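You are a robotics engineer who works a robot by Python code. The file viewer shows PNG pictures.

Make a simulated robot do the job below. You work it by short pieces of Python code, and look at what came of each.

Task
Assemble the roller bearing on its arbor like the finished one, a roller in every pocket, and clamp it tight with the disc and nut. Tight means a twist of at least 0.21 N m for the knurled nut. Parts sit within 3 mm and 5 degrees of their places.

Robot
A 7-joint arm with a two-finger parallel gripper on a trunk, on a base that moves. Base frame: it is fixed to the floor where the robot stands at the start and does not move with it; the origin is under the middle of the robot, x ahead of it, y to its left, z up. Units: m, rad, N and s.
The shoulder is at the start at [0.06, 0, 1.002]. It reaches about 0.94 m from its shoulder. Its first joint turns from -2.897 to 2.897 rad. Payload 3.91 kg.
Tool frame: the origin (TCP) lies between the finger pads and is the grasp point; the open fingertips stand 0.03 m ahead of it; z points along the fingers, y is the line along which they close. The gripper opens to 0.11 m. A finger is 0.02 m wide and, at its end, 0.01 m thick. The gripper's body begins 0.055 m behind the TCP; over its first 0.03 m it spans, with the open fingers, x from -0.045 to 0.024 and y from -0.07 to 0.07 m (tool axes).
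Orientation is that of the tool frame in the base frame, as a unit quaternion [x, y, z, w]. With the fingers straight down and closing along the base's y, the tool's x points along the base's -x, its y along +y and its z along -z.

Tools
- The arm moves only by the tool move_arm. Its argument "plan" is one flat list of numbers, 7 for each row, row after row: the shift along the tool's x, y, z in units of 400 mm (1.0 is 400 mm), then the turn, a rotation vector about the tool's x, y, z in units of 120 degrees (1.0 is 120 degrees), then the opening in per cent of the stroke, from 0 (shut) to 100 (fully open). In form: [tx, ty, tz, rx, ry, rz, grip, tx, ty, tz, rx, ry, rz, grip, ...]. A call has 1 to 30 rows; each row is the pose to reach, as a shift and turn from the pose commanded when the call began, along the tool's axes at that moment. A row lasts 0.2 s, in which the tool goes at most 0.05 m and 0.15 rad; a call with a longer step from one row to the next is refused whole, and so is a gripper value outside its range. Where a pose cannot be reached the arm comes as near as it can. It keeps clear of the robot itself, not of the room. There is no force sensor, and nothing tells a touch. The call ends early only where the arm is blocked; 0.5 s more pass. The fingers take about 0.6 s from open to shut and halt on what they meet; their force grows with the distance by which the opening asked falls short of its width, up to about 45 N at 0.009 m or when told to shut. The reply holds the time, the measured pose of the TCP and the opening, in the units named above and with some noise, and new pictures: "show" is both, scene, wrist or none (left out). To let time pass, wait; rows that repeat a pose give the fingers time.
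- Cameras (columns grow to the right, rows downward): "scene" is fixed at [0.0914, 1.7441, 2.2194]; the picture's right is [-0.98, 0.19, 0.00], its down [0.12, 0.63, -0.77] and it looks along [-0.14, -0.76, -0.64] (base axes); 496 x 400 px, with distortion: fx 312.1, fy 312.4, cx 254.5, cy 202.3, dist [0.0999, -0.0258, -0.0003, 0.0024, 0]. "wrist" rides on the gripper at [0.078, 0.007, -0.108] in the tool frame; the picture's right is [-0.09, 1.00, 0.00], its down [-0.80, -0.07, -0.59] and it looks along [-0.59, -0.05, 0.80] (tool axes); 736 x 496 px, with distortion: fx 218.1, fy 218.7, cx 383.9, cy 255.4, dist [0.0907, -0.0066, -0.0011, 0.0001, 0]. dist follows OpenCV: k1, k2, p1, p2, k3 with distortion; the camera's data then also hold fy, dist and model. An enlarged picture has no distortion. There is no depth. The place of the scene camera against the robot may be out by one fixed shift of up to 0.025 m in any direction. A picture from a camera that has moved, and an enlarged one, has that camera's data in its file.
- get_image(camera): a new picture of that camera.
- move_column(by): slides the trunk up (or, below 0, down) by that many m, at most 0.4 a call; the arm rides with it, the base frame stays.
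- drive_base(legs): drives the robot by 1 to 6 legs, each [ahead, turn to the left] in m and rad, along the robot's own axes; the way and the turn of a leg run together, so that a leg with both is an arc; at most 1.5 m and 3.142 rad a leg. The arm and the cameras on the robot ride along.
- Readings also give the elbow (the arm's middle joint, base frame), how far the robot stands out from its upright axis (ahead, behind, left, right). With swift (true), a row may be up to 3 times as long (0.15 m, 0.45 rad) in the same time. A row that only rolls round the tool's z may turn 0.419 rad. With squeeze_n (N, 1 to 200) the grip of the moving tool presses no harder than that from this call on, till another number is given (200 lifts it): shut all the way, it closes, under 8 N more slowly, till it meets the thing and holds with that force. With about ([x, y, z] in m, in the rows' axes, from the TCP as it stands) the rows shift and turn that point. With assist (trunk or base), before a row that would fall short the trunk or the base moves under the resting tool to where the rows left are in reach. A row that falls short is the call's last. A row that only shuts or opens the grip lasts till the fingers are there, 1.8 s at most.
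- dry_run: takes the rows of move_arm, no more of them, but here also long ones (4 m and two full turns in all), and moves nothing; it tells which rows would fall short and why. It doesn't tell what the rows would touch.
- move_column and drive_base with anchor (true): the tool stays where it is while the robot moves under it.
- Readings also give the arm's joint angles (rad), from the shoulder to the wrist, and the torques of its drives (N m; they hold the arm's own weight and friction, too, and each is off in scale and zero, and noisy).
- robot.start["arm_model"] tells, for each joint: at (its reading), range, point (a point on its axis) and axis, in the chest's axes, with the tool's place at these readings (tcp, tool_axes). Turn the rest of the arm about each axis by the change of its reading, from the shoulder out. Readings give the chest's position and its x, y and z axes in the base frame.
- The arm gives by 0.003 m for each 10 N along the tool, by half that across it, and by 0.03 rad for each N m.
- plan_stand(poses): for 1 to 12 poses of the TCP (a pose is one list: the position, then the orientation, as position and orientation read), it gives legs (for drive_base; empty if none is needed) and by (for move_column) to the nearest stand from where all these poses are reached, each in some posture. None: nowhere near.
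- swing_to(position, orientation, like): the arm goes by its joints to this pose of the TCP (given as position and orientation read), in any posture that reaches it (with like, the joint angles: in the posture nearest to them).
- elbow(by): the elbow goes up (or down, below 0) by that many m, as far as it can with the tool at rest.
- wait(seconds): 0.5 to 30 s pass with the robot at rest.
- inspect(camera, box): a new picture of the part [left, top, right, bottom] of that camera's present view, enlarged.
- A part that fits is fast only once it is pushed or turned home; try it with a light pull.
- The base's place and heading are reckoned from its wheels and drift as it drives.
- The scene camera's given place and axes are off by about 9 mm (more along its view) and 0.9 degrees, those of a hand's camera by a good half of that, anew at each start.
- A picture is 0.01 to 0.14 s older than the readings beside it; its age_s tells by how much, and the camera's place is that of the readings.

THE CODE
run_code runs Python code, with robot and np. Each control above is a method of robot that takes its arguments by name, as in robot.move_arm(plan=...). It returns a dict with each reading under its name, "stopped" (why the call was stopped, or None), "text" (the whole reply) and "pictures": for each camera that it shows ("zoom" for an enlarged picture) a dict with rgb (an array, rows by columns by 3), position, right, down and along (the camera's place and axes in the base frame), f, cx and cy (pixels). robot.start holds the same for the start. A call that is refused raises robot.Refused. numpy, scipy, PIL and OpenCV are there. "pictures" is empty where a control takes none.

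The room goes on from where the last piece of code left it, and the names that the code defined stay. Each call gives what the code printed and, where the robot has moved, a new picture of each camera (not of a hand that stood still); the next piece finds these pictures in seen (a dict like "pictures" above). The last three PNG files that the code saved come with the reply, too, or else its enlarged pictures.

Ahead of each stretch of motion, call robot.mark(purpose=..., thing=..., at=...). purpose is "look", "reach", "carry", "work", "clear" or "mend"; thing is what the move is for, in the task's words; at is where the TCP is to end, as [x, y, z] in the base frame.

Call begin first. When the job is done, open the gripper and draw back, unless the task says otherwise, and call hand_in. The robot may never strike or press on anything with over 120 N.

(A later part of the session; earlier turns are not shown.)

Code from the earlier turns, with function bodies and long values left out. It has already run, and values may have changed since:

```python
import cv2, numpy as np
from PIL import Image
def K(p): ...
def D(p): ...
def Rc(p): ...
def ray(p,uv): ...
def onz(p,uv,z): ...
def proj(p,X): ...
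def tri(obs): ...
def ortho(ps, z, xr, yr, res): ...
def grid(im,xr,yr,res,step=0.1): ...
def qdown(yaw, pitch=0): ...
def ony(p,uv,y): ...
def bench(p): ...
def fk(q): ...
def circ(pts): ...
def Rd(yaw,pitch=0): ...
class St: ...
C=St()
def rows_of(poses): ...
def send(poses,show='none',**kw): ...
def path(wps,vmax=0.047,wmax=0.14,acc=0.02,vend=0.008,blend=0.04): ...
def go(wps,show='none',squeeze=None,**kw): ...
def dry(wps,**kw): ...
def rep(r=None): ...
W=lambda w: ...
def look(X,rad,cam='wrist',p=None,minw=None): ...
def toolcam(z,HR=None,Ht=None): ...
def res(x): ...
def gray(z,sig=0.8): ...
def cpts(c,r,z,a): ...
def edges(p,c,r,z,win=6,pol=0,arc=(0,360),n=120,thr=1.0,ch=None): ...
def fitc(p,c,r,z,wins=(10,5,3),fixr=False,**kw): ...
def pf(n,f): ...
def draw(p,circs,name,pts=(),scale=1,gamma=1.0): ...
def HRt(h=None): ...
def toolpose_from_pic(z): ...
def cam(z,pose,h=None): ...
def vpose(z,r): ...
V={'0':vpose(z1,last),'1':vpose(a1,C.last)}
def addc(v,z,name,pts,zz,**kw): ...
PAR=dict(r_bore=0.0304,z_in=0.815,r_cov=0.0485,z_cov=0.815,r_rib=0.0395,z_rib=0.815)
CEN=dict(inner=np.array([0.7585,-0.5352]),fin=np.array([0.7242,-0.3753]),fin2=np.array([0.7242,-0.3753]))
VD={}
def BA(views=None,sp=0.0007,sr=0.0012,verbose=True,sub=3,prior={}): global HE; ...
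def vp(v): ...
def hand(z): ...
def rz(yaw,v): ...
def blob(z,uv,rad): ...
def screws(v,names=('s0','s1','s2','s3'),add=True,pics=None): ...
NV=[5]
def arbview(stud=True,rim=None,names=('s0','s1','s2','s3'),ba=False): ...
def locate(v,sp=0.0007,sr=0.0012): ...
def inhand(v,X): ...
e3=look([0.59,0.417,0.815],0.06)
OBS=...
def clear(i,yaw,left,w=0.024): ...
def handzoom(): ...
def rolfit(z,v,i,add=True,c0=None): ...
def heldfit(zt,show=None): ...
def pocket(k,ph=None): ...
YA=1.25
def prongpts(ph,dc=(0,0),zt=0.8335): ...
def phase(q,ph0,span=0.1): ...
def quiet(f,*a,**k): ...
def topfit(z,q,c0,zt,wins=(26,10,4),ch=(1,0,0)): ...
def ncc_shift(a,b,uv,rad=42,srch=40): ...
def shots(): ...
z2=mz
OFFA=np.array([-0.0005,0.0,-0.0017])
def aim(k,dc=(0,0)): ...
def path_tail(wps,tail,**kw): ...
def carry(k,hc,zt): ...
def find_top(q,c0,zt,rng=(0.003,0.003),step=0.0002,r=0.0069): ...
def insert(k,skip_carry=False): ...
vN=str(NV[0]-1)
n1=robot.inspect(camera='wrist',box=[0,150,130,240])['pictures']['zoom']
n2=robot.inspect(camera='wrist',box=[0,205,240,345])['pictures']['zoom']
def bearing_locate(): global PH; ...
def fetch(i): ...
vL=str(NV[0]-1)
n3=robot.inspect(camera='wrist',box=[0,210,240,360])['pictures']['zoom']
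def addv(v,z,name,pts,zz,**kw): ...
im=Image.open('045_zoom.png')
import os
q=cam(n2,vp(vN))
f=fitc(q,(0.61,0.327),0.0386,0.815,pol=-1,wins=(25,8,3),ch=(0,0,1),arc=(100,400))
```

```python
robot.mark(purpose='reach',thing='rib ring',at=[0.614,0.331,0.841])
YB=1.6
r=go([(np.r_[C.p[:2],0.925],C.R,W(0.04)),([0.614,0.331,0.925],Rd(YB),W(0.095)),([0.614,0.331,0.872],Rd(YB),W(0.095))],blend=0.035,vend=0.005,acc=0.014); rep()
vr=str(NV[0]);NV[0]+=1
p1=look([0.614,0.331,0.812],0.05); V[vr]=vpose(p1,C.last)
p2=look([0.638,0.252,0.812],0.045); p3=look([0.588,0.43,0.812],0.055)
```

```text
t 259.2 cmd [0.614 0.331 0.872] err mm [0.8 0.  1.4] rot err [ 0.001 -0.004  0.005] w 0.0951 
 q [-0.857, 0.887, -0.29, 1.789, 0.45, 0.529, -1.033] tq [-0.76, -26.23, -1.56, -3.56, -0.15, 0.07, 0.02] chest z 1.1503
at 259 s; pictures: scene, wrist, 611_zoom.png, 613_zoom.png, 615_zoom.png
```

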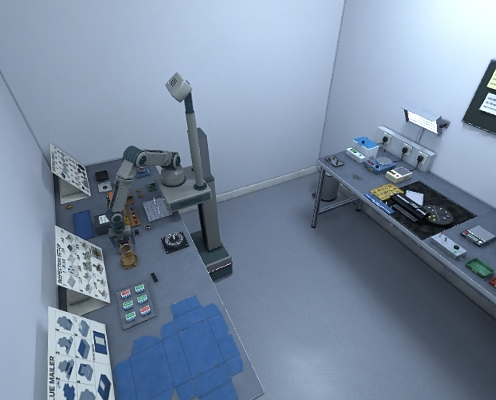

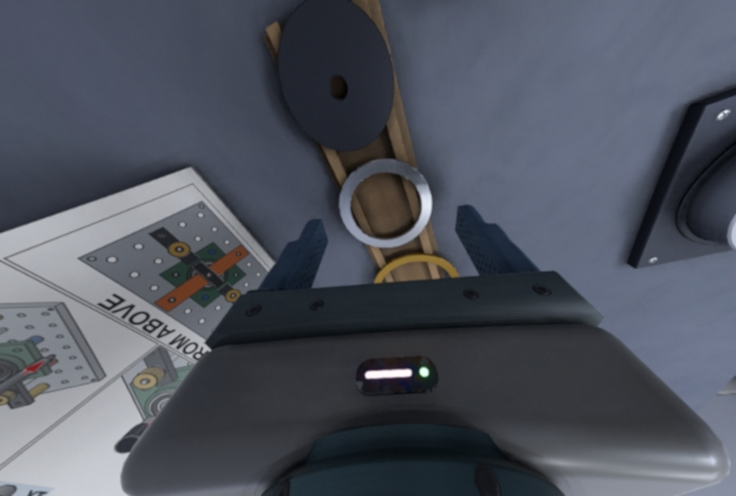

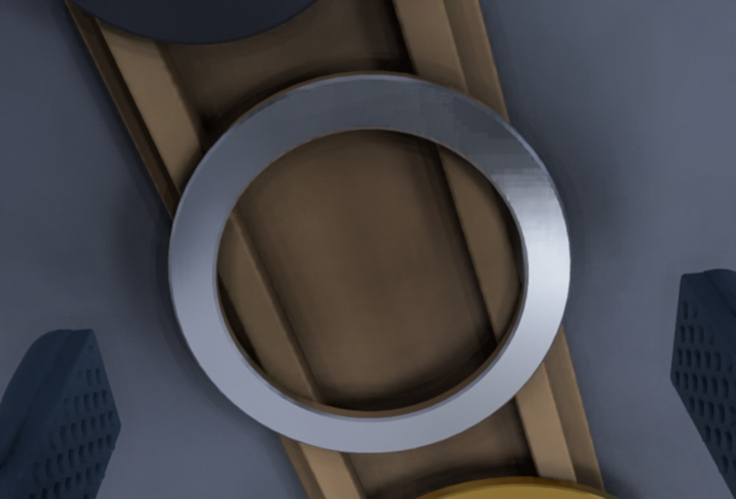

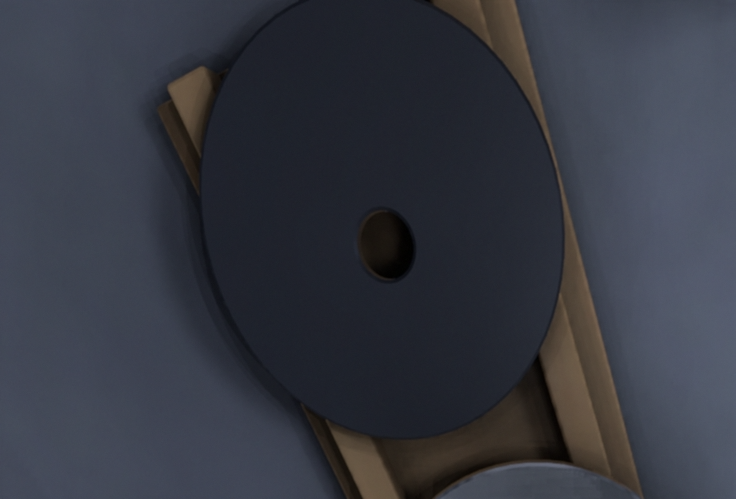

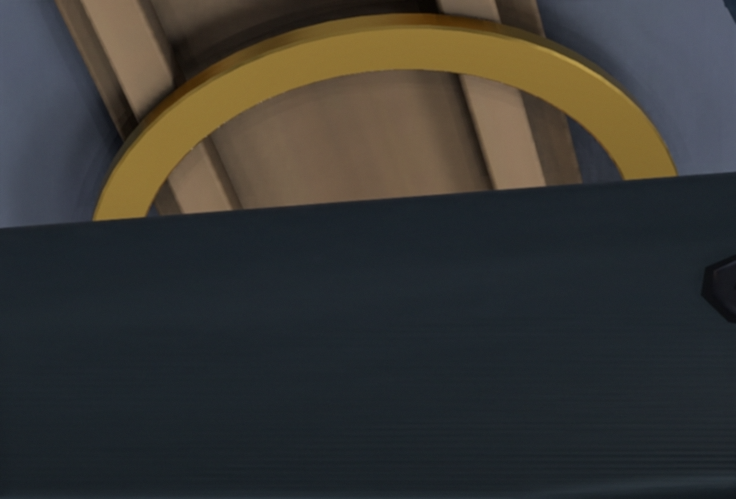

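```python
OBS[:]=[o for o in OBS if o[2][0] not in('rib',)]
cr=np.array([0.614,0.331])
addv(vr,p1,('rib','r_ribr','z_ribr'),[(169,265),(380,76),(570,260),(360,452)],0.814,pol=-1,wins=(4,3),ch=(0,0,1))
addv(vr,p1,('rib','r_ribi','z_ribr'),[(216,265),(375,129),(526,255),(360,419)],0.814,pol=1,wins=(4,3),ch=(0,0,1))
addv(vL,n3,('rib','r_ribr','z_ribr'),[(103,170),(175,119),(330,160),(435,265),(350,321),(220,287)],0.814,pol=-1,wins=(4,3),ch=(0,0,1))
addv(vL,n3,('rib','r_ribi','z_ribr'),[(146,185),(200,148),(300,175),(402,265),(345,301),(230,266)],0.814,pol=1,wins=(4,3),ch=(0,0,1))
addv(vN,n2,('disc','r_disc','z_disc'),[(33,160),(110,111),(250,150),(362,265),(290,315),(140,268)],0.814,pol=1,wins=(4,3),thr=0.4)
addv(vr,p2,('disc','r_disc','z_disc'),[(201,190),(290,8),(480,40),(563,230),(400,438),(270,370)],0.814,pol=1,wins=(4,3),thr=0.3)
f=fitc(cam(p3,vp(vr)),CEN['cov'],0.0475,0.813,pol=-1,wins=(10,4,3),ch=(1,0,-1),arc=(200,340),fixr=True); pf('cov',f)
BA(prior=dict(r_rol=(0.00692,0.00006)),sub=4,verbose=False)
print({k:round(PAR[k]*1e3,2) for k in('r_ribr','r_ribi','z_ribr','r_disc','z_disc','z_covr','z_scr','z_boss','z_stud')},CEN['rib'],CEN['disc'],CEN['cov'],CEN['arb'],vp(vr)[0]-C.p)
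q=cam(n3,vp(vL)); zt_=PAR['z_ribr']
draw(q,[(CEN['rib'],0.0386,zt_),(CEN['rib'],0.0386,zt_-0.0045),(CEN['rib'],0.03,zt_-0.0045),(CEN['disc'],0.034,zt_-0.0045),(CEN['cov'],0.0475,PAR['z_covr']),(CEN['cov'],0.0393,PAR['z_covr']-0.003)],'d.png',scale=2,gamma=0.7)
```

```text
53 ('rib', 'r_ribr', 'z_ribr') c [0.6174 0.3317] r 0.03865 z 0.8140 mad 0.068 n 114
53 ('rib', 'r_ribi', 'z_ribr') c [0.6173 0.3318] r 0.02973 z 0.8140 mad 0.020 n 99
52 ('rib', 'r_ribr', 'z_ribr') c [0.6136 0.3315] r 0.03863 z 0.8140 mad 0.088 n 106
52 ('rib', 'r_ribi', 'z_ribr') c [0.6134 0.3315] r 0.02938 z 0.8140 mad 0.127 n 118
32 ('disc', 'r_disc', 'z_disc') c [0.6399 0.2525] r 0.03362 z 0.8140 mad 0.088 n 68
53 ('disc', 'r_disc', 'z_disc') c [0.6414 0.2528] r 0.03399 z 0.8140 mad 0.047 n 78
cov c [0.589  0.4298] r 0.04750 z 0.8130 mad 0.143 n 98
{'r_ribr': np.float64(39.04), 'r_ribi': np.float64(29.9), 'z_ribr': np.float64(812.08), 'r_disc': np.float64(33.98), 'z_disc': np.float64(813.4), 'z_covr': np.float64(812.93), 'z_scr': np.float64(809.21), 'z_boss': np.float64(836.21), 'z_stud': np.float64(862.97)} [0.6173 0.3321] [0.6414 0.2526] [0.5885 0.4303] [0.3311 0.3313] [ 0.0006 -0.0005  0.0011]
at 259 s; pictures: d.png
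```

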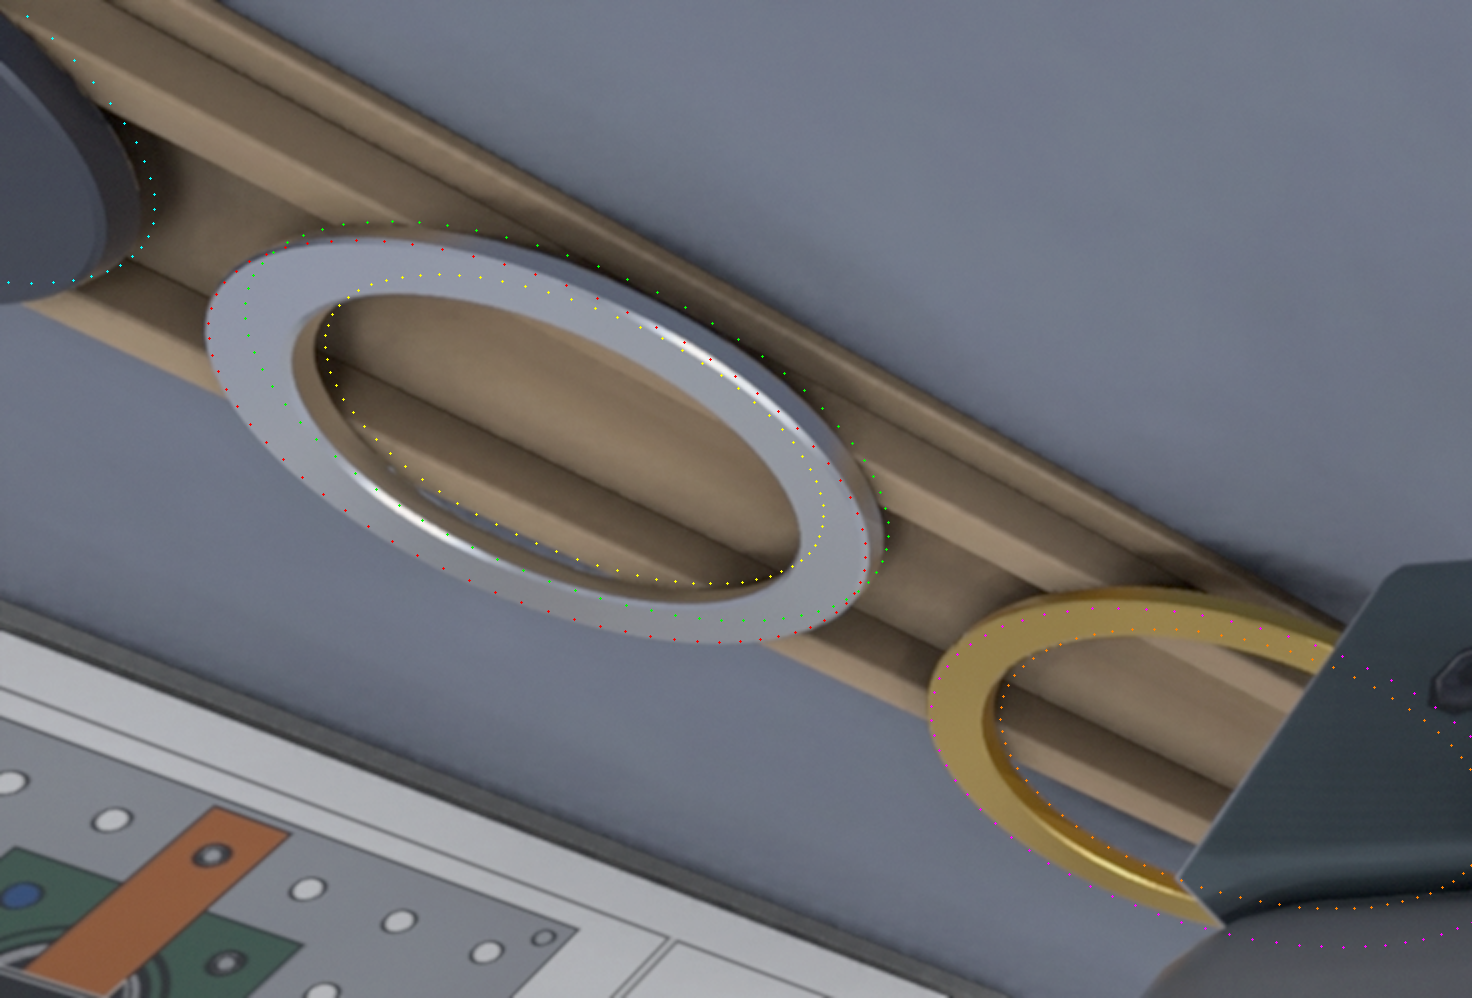

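```python
off=C.p-vp(vr)[0]; tgt=np.r_[CEN['rib'],0.8386]
robot.mark(purpose='reach',thing='rib ring',at=list(tgt))
r=go([(tgt+off+[0,0,0.015],Rd(YB),W(0.09)),(tgt+off,Rd(YB),W(0.09))],blend=0.01,vend=0.003,acc=0.005); rep()
p4=look(np.r_[CEN['rib'],0.812],0.052); vq=str(NV[0]);NV[0]+=1; V[vq]=vpose(p4,C.last); print(V[vq][0])
def ringz(z,r0,c0,z0,**kw):
    for it in range(3):
        f=fitc(hand(z),c0,r0,z0,**kw); c0=f['c']; h=-HRt()[1][2]-z0; z1=z0-h*(r0/f['r']-1)
        c0=c0+(c0-np.array([-HRt()[1][0],HRt()[1][1]]))*(r0/f['r']-1); z0=z1
    print('in hand c',np.round(c0*1e3,2),'z %.2f'%(z0*1e3),'mad %.3f n %d'%(f['mad'],f['n'])); return c0,z0
c0=inhand(vq,np.r_[CEN['rib'],PAR['z_ribr']]); print(c0)
ringz(p4,PAR['r_ribr'],c0[:2],c0[2],pol=-1,wins=(8,4,3),ch=(0,0,1)); ringz(p4,PAR['r_ribi'],c0[:2],c0[2],pol=1,wins=(8,4,3),ch=(0,0,1))
```

```text
t 260.6 cmd [0.6167 0.3326 0.8375] err mm [ 0.4  0.8 -0.2] rot err [-0.001 -0.001  0.005] w 0.0898 
 q [-0.84, 0.97, -0.276, 1.749, 0.489, 0.49, -1.065] tq [-0.56, -26.38, -1.47, -3.53, -0.1, -0.11, 0.02] chest z 1.149
[0.6182 0.3336 0.8372]
[-0.0013  0.001  -0.0251]
in hand c [-0.16  2.23] z -25.85 mad 0.094 n 114
in hand c [-0.32  2.2 ] z -25.45 mad 0.046 n 116
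at 261 s; pictures: scene, wrist, 619_zoom.png
```

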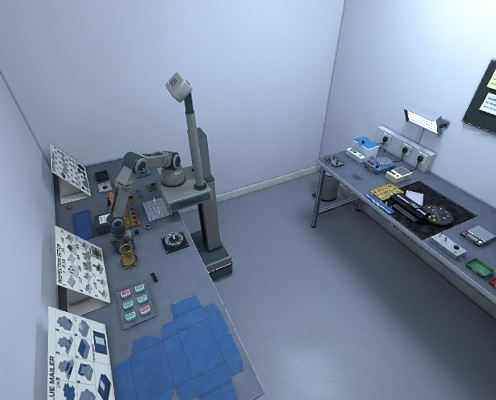

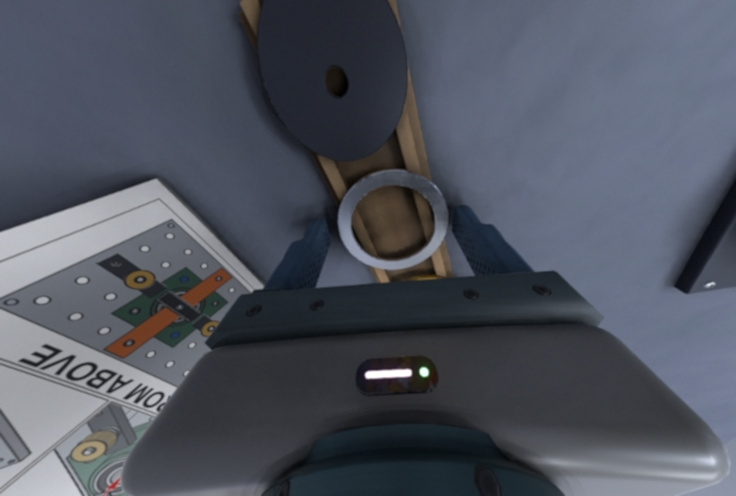

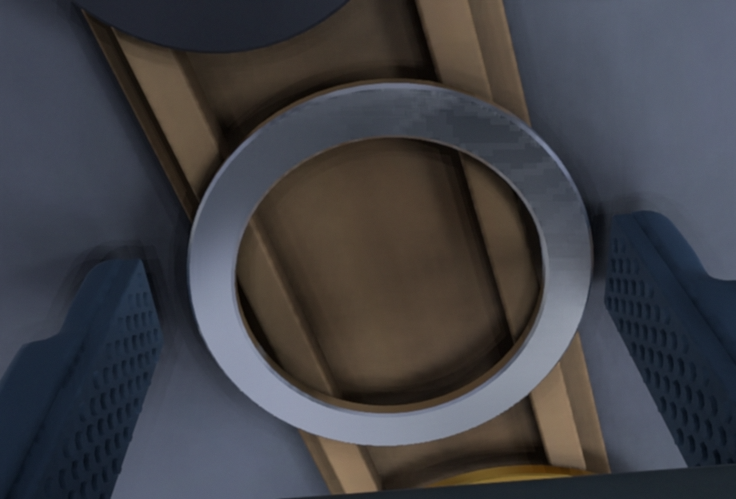

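```python
pp=C.p+rz(YB,(0,0.0015))
r=send([(pp,C.R,W(0.086)),(pp,C.R,0)],squeeze_n=18); print('w',r['width'])
p5=look(np.r_[CEN['rib'],0.812],0.052)
hc,hz=ringz(p5,PAR['r_ribi'],(-0.0003,0),-0.0255,pol=1,wins=(8,4,3),ch=(0,0,1))
assert 0.075<r['width']<0.079
robot.mark(purpose='carry',thing='rib ring',at=[0.331,0.331,0.864])
def to_arbor(hc,ztcp,g=0,zc=0.925):
    tgt=np.r_[CEN['arb'],ztcp]-rz(YA,hc)+OFFA
    ps=path_tail([(np.r_[C.p[:2],zc],C.R,g),(np.r_[tgt[:2],zc],Rd(YA),g),(tgt,Rd(YA),g)],[0.014,0.008,0.0045,0.0022,0.0009,0],blend=[0.035,0.02],vend=0.008,acc=0.012,vmax=0.042)
    send(ps); rep()
to_arbor(hc,0.870)
v,z=arbview(names=('s0','s1','s2')); print('arbor in hand',inhand(v,np.r_[CEN['arb'],PAR['z_boss']]))
p6=look(np.r_[CEN['arb'],0.84],0.058)
draw(hand(p6),[(hc,PAR['r_ribi'],hz),(hc,PAR['r_ribr'],hz)],'d.png',scale=2,gamma=0.7)
```

```text
w 0.0772
in hand c [ 0.24 -0.1 ] z -25.35 mad 0.047 n 120
t 265.6 cmd [0.3304 0.3311 0.8683] err mm [-0.9 -0.4  0.8] rot err [ 0.002 -0.003 -0.003] w 0.0772 
 q [-1.48, 0.78, -0.3, 2.136, 0.709, 0.321, -0.37] tq [-0.48, -22.17, -0.86, -2.19, -0.05, -0.04, 0.02] chest z 1.1519
s0 d mm [-0.48 -0.04] r 2.68 mad 0.042 n 24
s1 d mm [-0.25  0.04] r 2.53 mad 0.050 n 24
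s2 d mm [-0.32  0.02] r 2.50 mad 0.025 n 24
stud c [0.3308 0.3311] r 0.00399 z 0.8630 mad 0.017 n 35
view 55 adj [-0.4 -0.2  0.4  0.3  0.   0.1] tool [0.3306 0.3313 0.8695] true-cmd mm [0.2 0.2 1.2] rms 0.113
arbor in hand [ 0.0001 -0.0005 -0.0333]
at 266 s; pictures: scene, wrist, d.png
```

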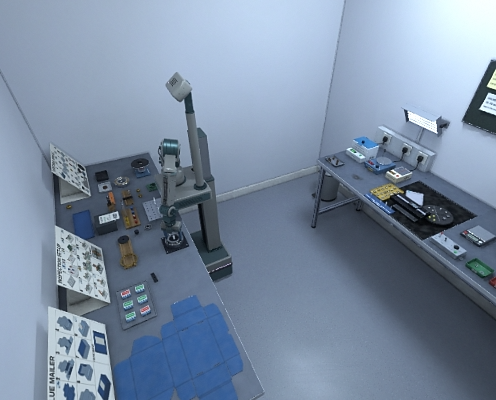

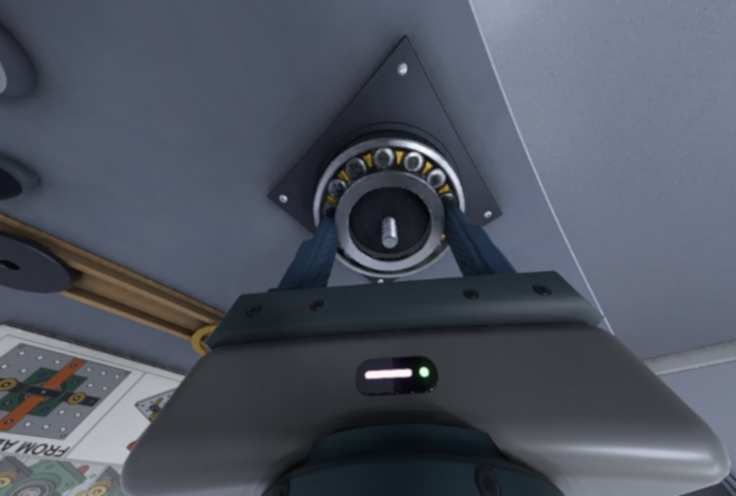

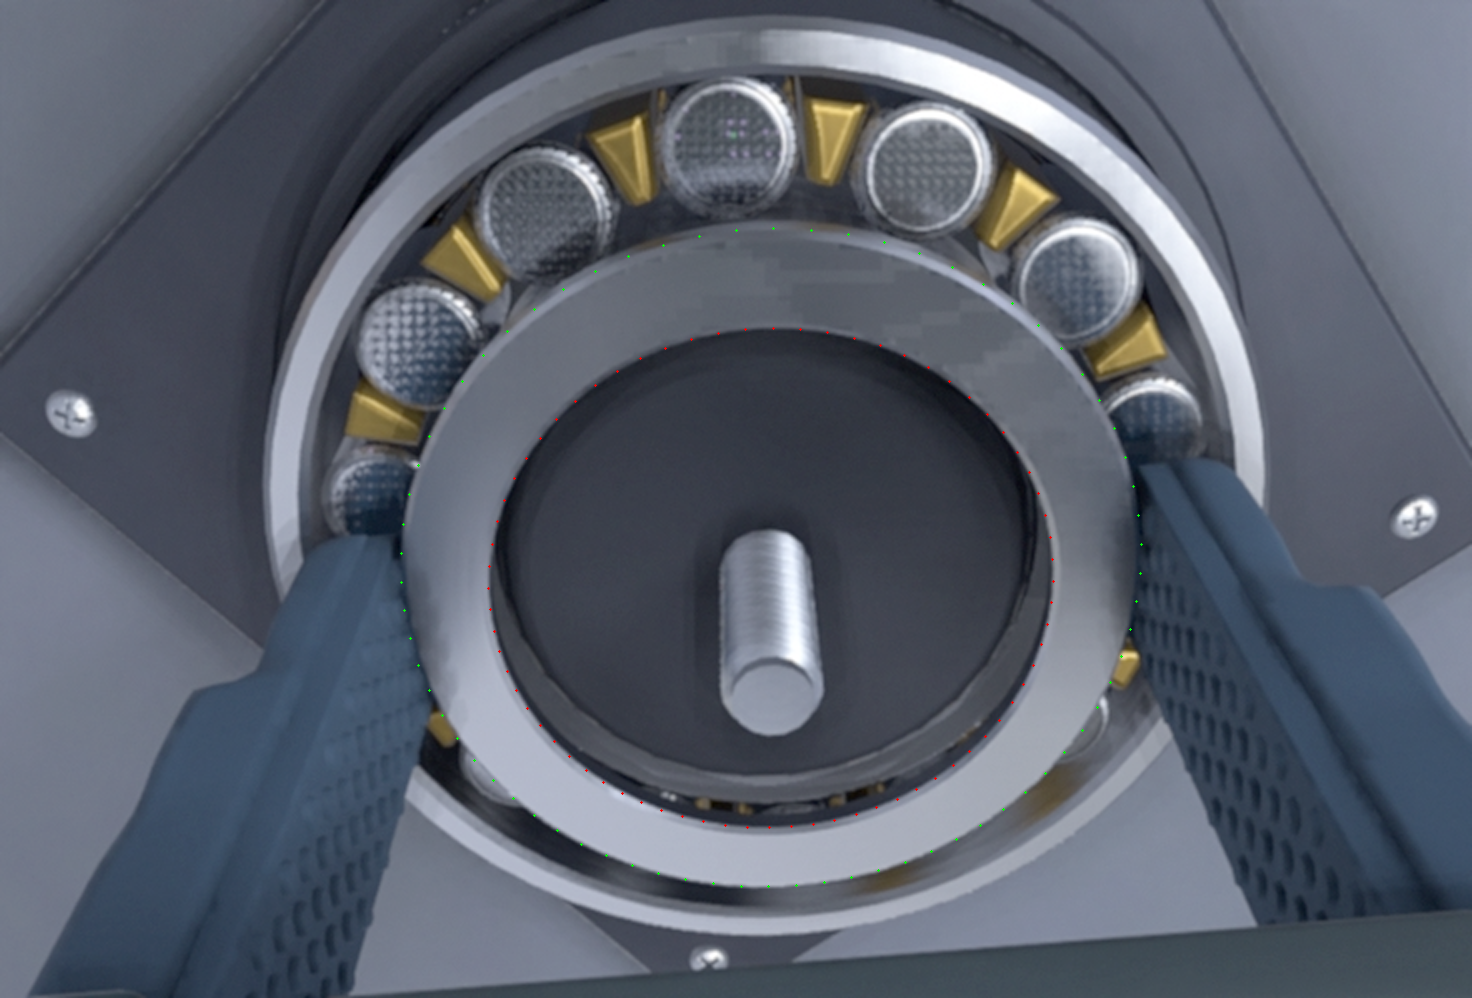

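```python
d=rz(YA,(-0.0001,-0.0003))
r=send([(C.p+d+[0,0,-0.006*f_],C.R,0) for f_ in (0.3,0.7,1.0)]); rep()
v,z=arbview(names=('s0','s1','s2')); print('arbor in hand',inhand(v,np.r_[CEN['arb'],PAR['z_boss']]))
assert vp(v)[0][2]<0.8652
robot.mark(purpose='clear',thing='rib ring',at=[float(x) for x in C.p])
r=send([(C.p,C.R,W(0.0812))]); rep()
v,z=arbview(names=('s0','s1','s2'))
p6=look(np.r_[CEN['arb'],0.84],0.058); q=cam(p6,vp(v))
draw(q,[(CEN['arb'],0.03,0.8357),(CEN['arb'],0.039,0.8357)],'d.png',scale=2,gamma=0.7)
c0=inhand(v,np.r_[CEN['arb'],0.8357]); print(c0); ringz(p6,PAR['r_ribi'],c0[:2],c0[2],pol=1,wins=(6,4,3),ch=(0,0,1))
```

```text
t 266.4 cmd [0.3307 0.3309 0.8623] err mm [-0.6  0.6  2.6] rot err [-0.001 -0.016 -0.003] w 0.0772 
 q [-1.491, 0.789, -0.307, 2.133, 0.707, 0.316, -0.361] tq [-0.16, -16.42, -0.96, -1.89, -0.15, -0.14, 0.0] chest z 1.1519
s0 d mm [-0.61 -0.08] r 2.68 mad 0.046 n 24
s1 d mm [ 0.26 -0.75] r 2.52 mad 0.049 n 24
s2 d mm [-0.06  0.06] r 2.48 mad 0.029 n 24
stud c [0.3306 0.3308] r 0.00395 z 0.8630 mad 0.034 n 35
view 56 adj [ 0.6  1.8  0.1  0.2 -0.1  1. ] tool [0.3312 0.3313 0.8669] true-cmd mm [0.5 0.4 4.6] rms 0.116
arbor in hand [-0.0002  0.0005 -0.0306]
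Traceback (most recent call last):
  File "code71", line 5, in <module>
    assert vp(v)[0][2]<0.8652
           ^^^^^^^^^^^^^^^^^^
AssertionError
at 266 s; pictures: scene, wrist, 638_zoom.png, 639_zoom.png, 640_zoom.png
```

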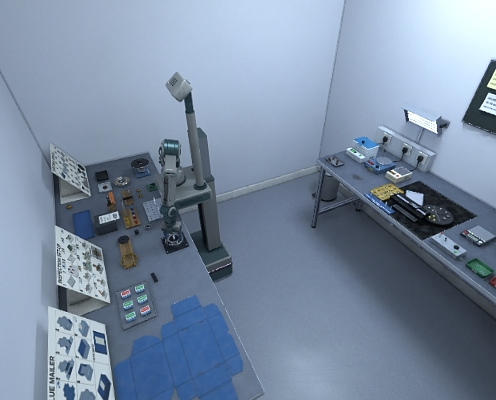

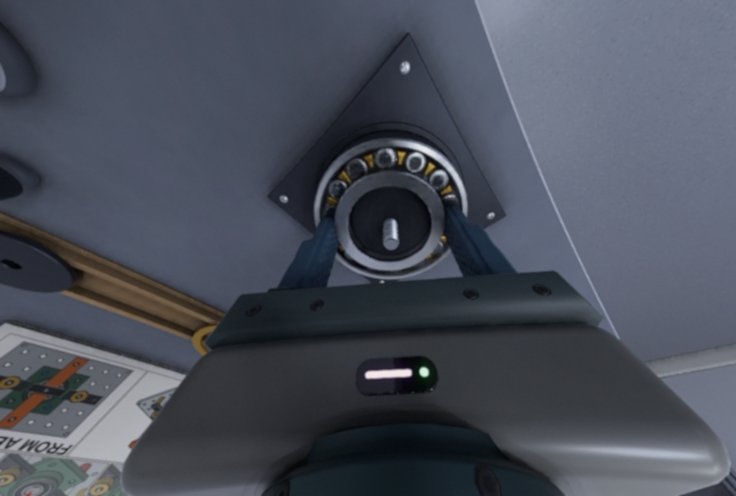

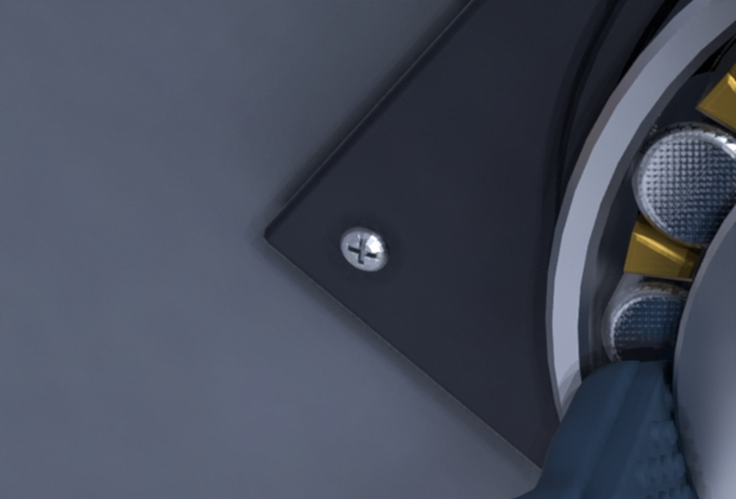

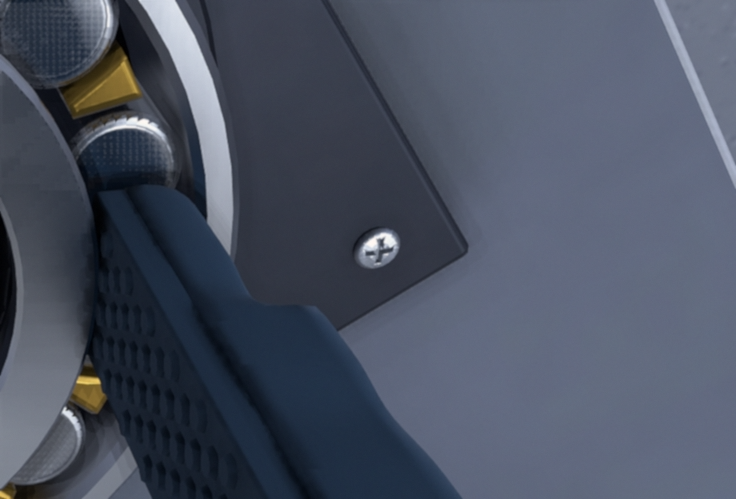

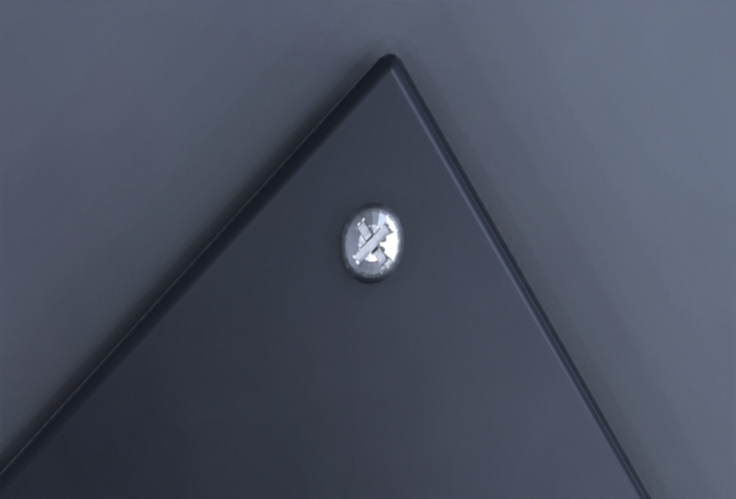

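```python
pp=C.p+[0,0,0.0040]
r=send([(pp,C.R,0),(pp,C.R,0)]); rep()
v,z=quiet(arbview,names=('s0','s1','s2')); e=inhand(v,np.r_[CEN['arb'],PAR['z_boss']]); print('arbor in hand',e,vp(v)[0])
p6=look(np.r_[CEN['arb'],0.84],0.058); hc,hz=ringz(p6,PAR['r_ribi'],hc,hz,pol=1,wins=(6,4,3),ch=(0,0,1))
assert np.linalg.norm(e[:2]-hc)<0.0011
robot.mark(purpose='clear',thing='rib ring',at=[float(x) for x in C.p])
r=send([(C.p,C.R,W(0.088))]); rep()
v,z=quiet(arbview,names=('s0','s1','s2'))
p6=look(np.r_[CEN['arb'],0.84],0.058); q=cam(p6,vp(v))
draw(q,[(CEN['arb'],0.03,0.8357),(CEN['arb'],0.039,0.8357)],'d.png',scale=2,gamma=0.7)
c0=inhand(v,np.r_[CEN['arb'],0.8357]); print(c0); ringz(p6,PAR['r_ribi'],c0[:2],c0[2],pol=1,wins=(6,4,3),ch=(0,0,1))
```

```text
t 266.9 cmd [0.3307 0.3309 0.8663] err mm [-0.6  0.3 -1.1] rot err [ 0.001 -0.004 -0.002] w 0.0772 
 q [-1.478, 0.784, -0.297, 2.138, 0.709, 0.312, -0.372] tq [-0.37, -20.45, -1.56, -1.82, -0.19, 0.1, 0.02] chest z 1.1515
arbor in hand [-0.0001  0.0005 -0.0306] [0.3313 0.3312 0.8668]
in hand c [ 0.28 -0.1 ] z -25.57 mad 0.045 n 120
t 272.1 cmd [0.3307 0.3309 0.8663] err mm [-0.4  0.2 -1. ] rot err [ 0.004 -0.002 -0.003] w 0.0788 
 q [-1.471, 0.782, -0.291, 2.138, 0.709, 0.312, -0.375] tq [0.25, -21.34, -2.46, -2.17, -0.36, -0.2, 0.0] chest z 1.1516
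[ 0.0002  0.0006 -0.0315]
in hand c [-0.09  0.41] z -30.89 mad 0.086 n 111
at 277 s; pictures: scene, wrist, d.png
```

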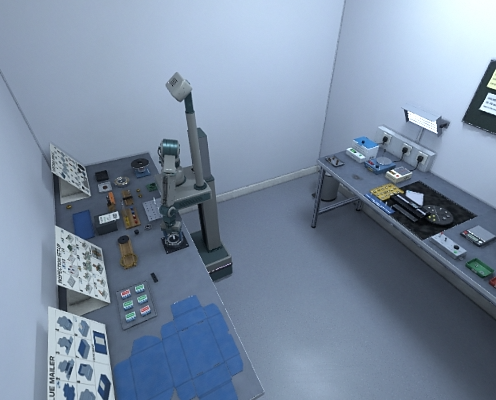

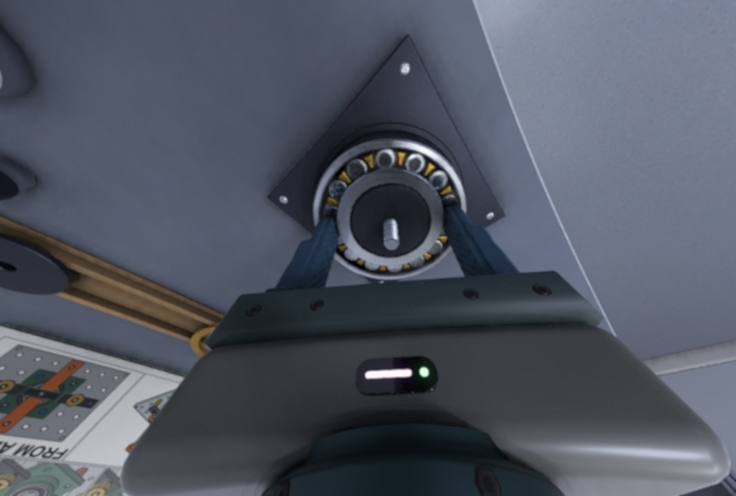

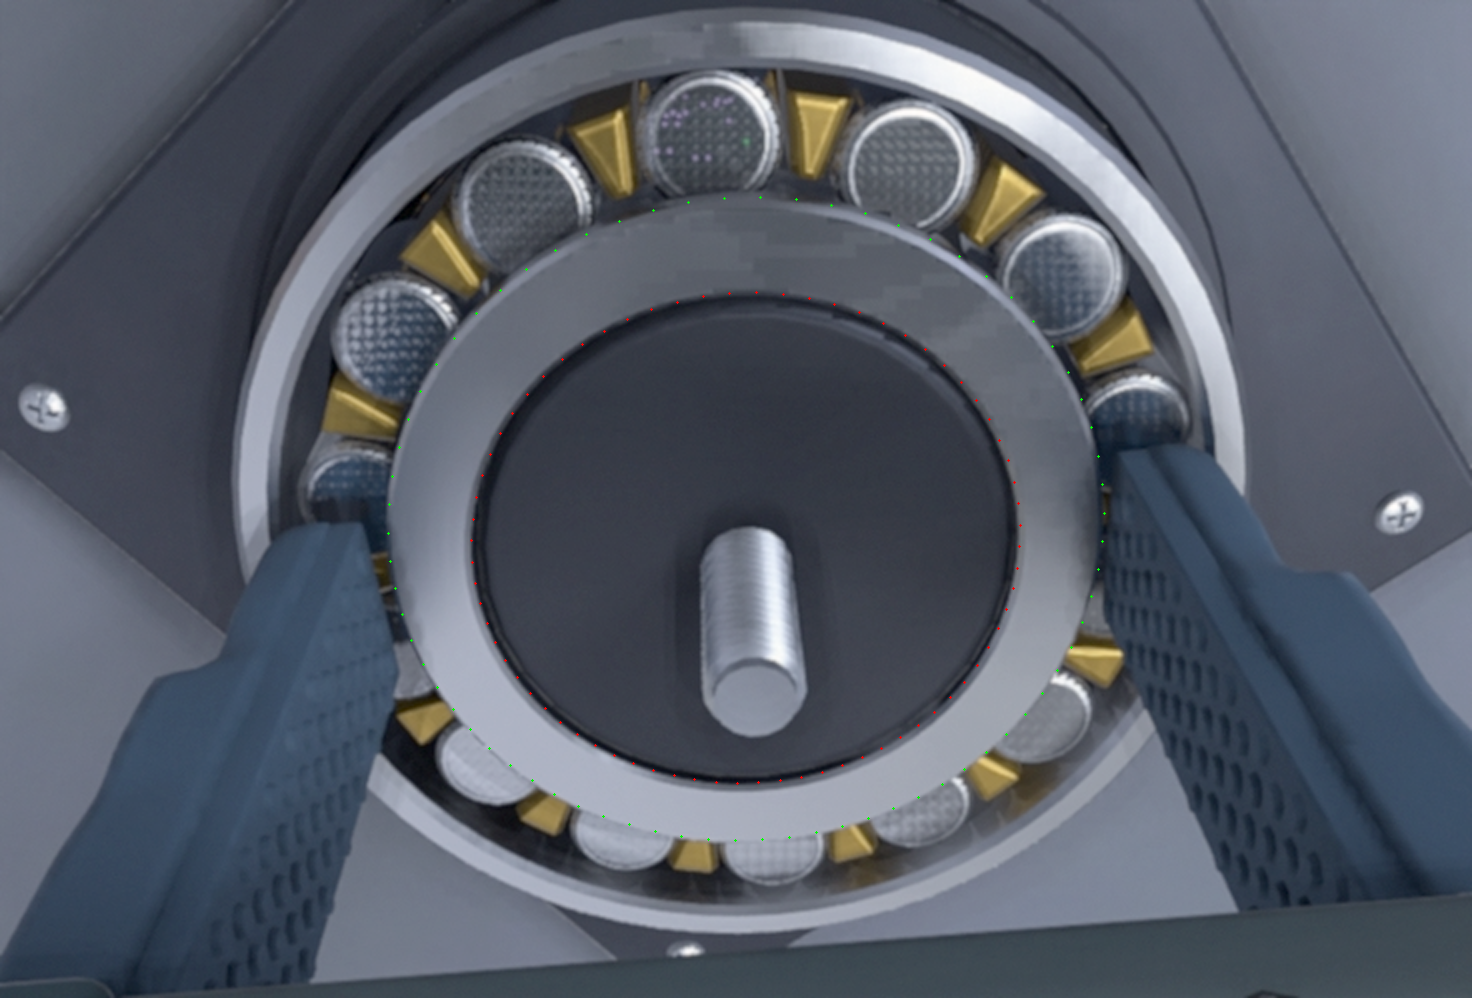

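```python
r=send([(C.p,C.R,W(0.0783)),(C.p+[0,0,0.002],C.R,W(0.0783)),(C.p+[0,0,0.008],C.R,W(0.0783)),(C.p+[0,0,0.014],C.R,W(0.0783))]); rep()
v,z=quiet(arbview,names=('s0','s1','s2'))
p6=look(np.r_[CEN['arb'],0.84],0.058); q=cam(p6,vp(v))
draw(q,[(CEN['arb'],0.03,0.836),(CEN['arb'],0.039,0.836),(CEN['arb'],0.0511,0.8368)],'d.png',scale=2,gamma=0.7)
c0=inhand(v,np.r_[CEN['arb'],0.836]); print(c0); ringz(p6,PAR['r_ribi'],c0[:2],c0[2],pol=1,wins=(6,4,3),ch=(0,0,1)); ringz(p6,0.051,c0[:2],c0[2],pol=1,wins=(3,2),thr=1.5)
```

```text
t 280.7 cmd [0.3307 0.3309 0.8803] err mm [0.4 0.4 1.3] rot err [ 0.002  0.001 -0.003] w 0.0777 
 q [-1.489, 0.749, -0.316, 2.147, 0.689, 0.342, -0.358] tq [-0.88, -21.24, -1.21, -2.31, -0.16, 0.05, 0.08] chest z 1.1516
[ 0.      0.0003 -0.045 ]
in hand c [-0.52 -0.34] z -44.53 mad 0.087 n 104
in hand c [-0.32 -0.14] z -44.17 mad 0.041 n 100
at 281 s; pictures: scene, wrist, d.png
```

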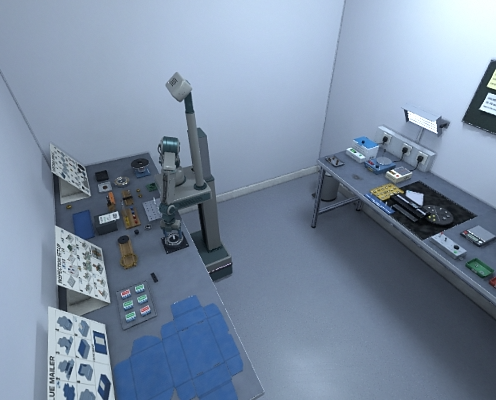

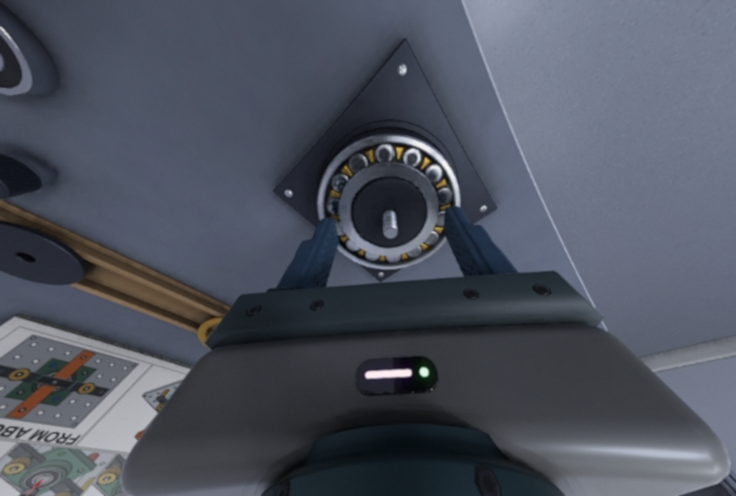

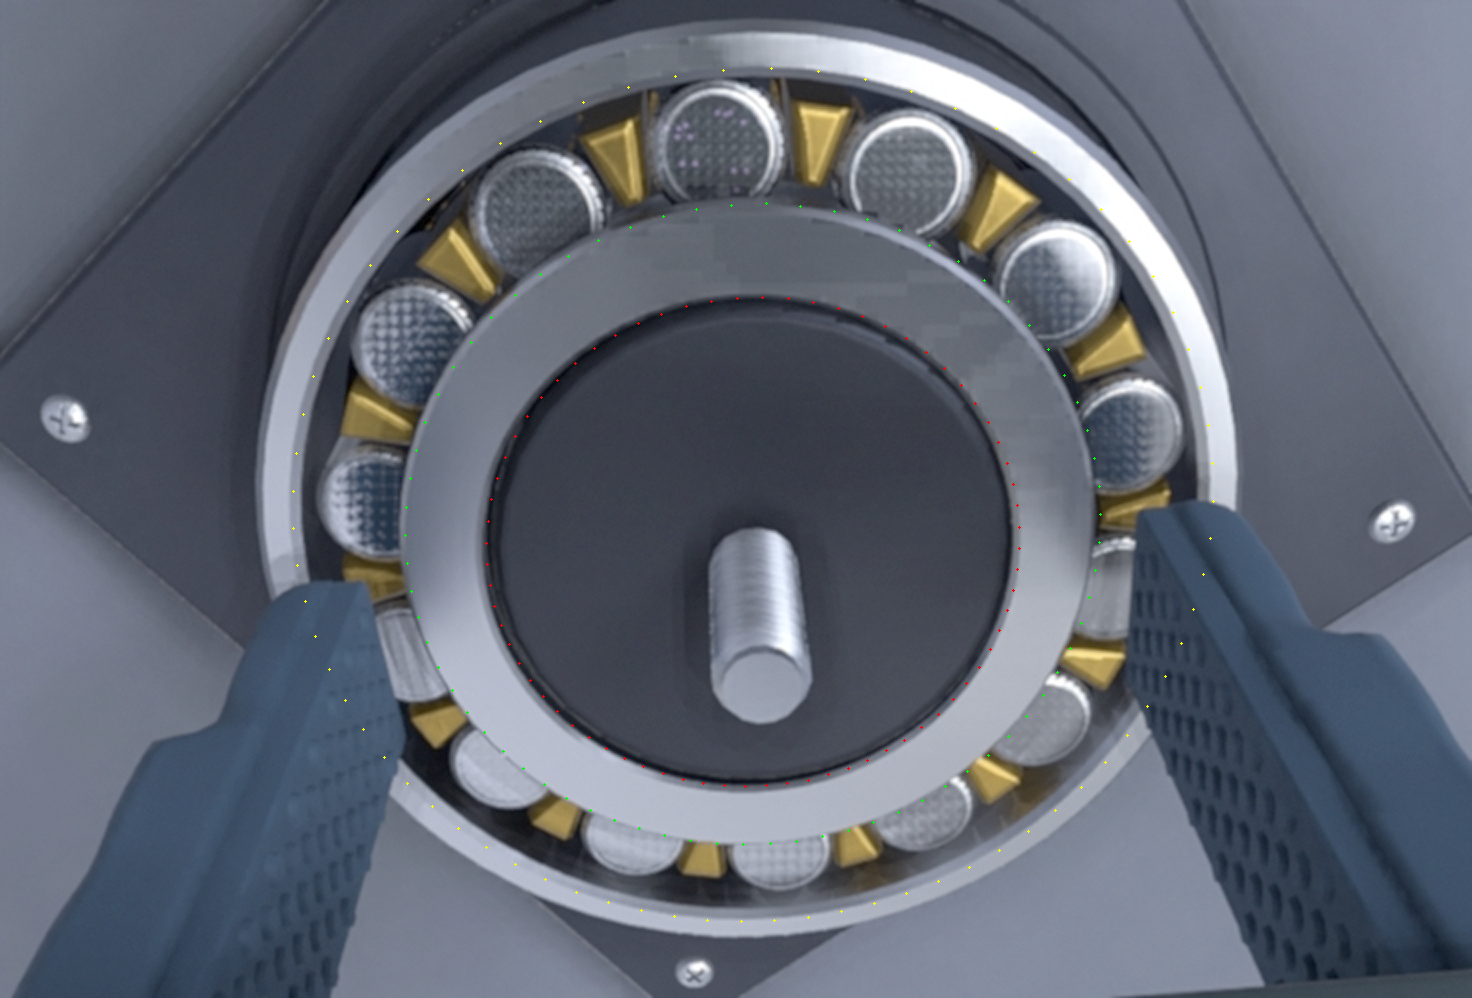

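```python
RIBC=CEN['arb']+rz(YA,(-0.0004,-0.0005))[:2]
OFFK=np.array([-0.0008,-0.0003,-0.0005])
tgt=np.r_[0.5887,0.4301,0.8392]
robot.mark(purpose='reach',thing='cage cover',at=list(tgt)); tgt=tgt+OFFK
ps=path_tail([(np.r_[C.p[:2],0.925],C.R,W(0.09)),(np.r_[tgt[:2],0.925],Rd(YB),100),(tgt,Rd(YB),100)],[0.02,0.012,0.007,0.003,0.001,0],blend=[0.03,0.035],vend=0.01,acc=0.013)
r=send(ps); rep()
p4=look([0.5887,0.4301,0.812],0.06); vq=str(NV[0]);NV[0]+=1; V[vq]=vpose(p4,C.last); print(V[vq][0])
c0=inhand(vq,[0.5887,0.4301,0.8125]); print(c0)
f=fitc(hand(p4),c0[:2],0.0475,c0[2],pol=-1,wins=(12,4,3),ch=(1,0,-1),arc=(-80,80)); pf('outer far',f)
f=fitc(hand(p4),c0[:2],0.0397,c0[2],pol=1,wins=(12,4,3),ch=(1,0,-1),arc=(100,260)); pf('inner near',f)
f=fitc(hand(p4),c0[:2],0.0475,c0[2],pol=-1,wins=(12,4,3),ch=(1,0,-1)); pf('outer',f)
f=fitc(hand(p4),c0[:2],0.0397,c0[2],pol=1,wins=(12,4,3),ch=(1,0,-1)); pf('inner',f)
draw(hand(p4),[(c0[:2],0.0475,c0[2]),(c0[:2],0.0397,c0[2]),(c0[:2],0.0475,c0[2]-0.0035)],'d.png',scale=2,gamma=0.7)
```

```text
t 284.4 cmd [0.5879 0.4298 0.8387] err mm [-1.3 -1.8  0.2] rot err [ 0.001 -0.001 -0.001] w 0.1088 
 q [-0.979, 1.073, -0.314, 1.487, 0.464, 0.654, -0.855] tq [-0.38, -29.54, -1.57, -4.0, -0.07, -0.05, -0.03] chest z 1.1511
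[0.5871 0.4285 0.8397]
[ 0.0015 -0.0017 -0.0272]
outer far c [ 0.0008 -0.0016] r 0.04756 z -0.0272 mad 0.004 n 120
inner near c [ 0.0006 -0.0015] r 0.03941 z -0.0272 mad 0.047 n 120
outer c [ 0.0007 -0.0016] r 0.04756 z -0.0272 mad 0.055 n 105
inner c [-0.0004 -0.0016] r 0.03854 z -0.0272 mad 0.120 n 101
at 284 s; pictures: scene, wrist, d.png
```

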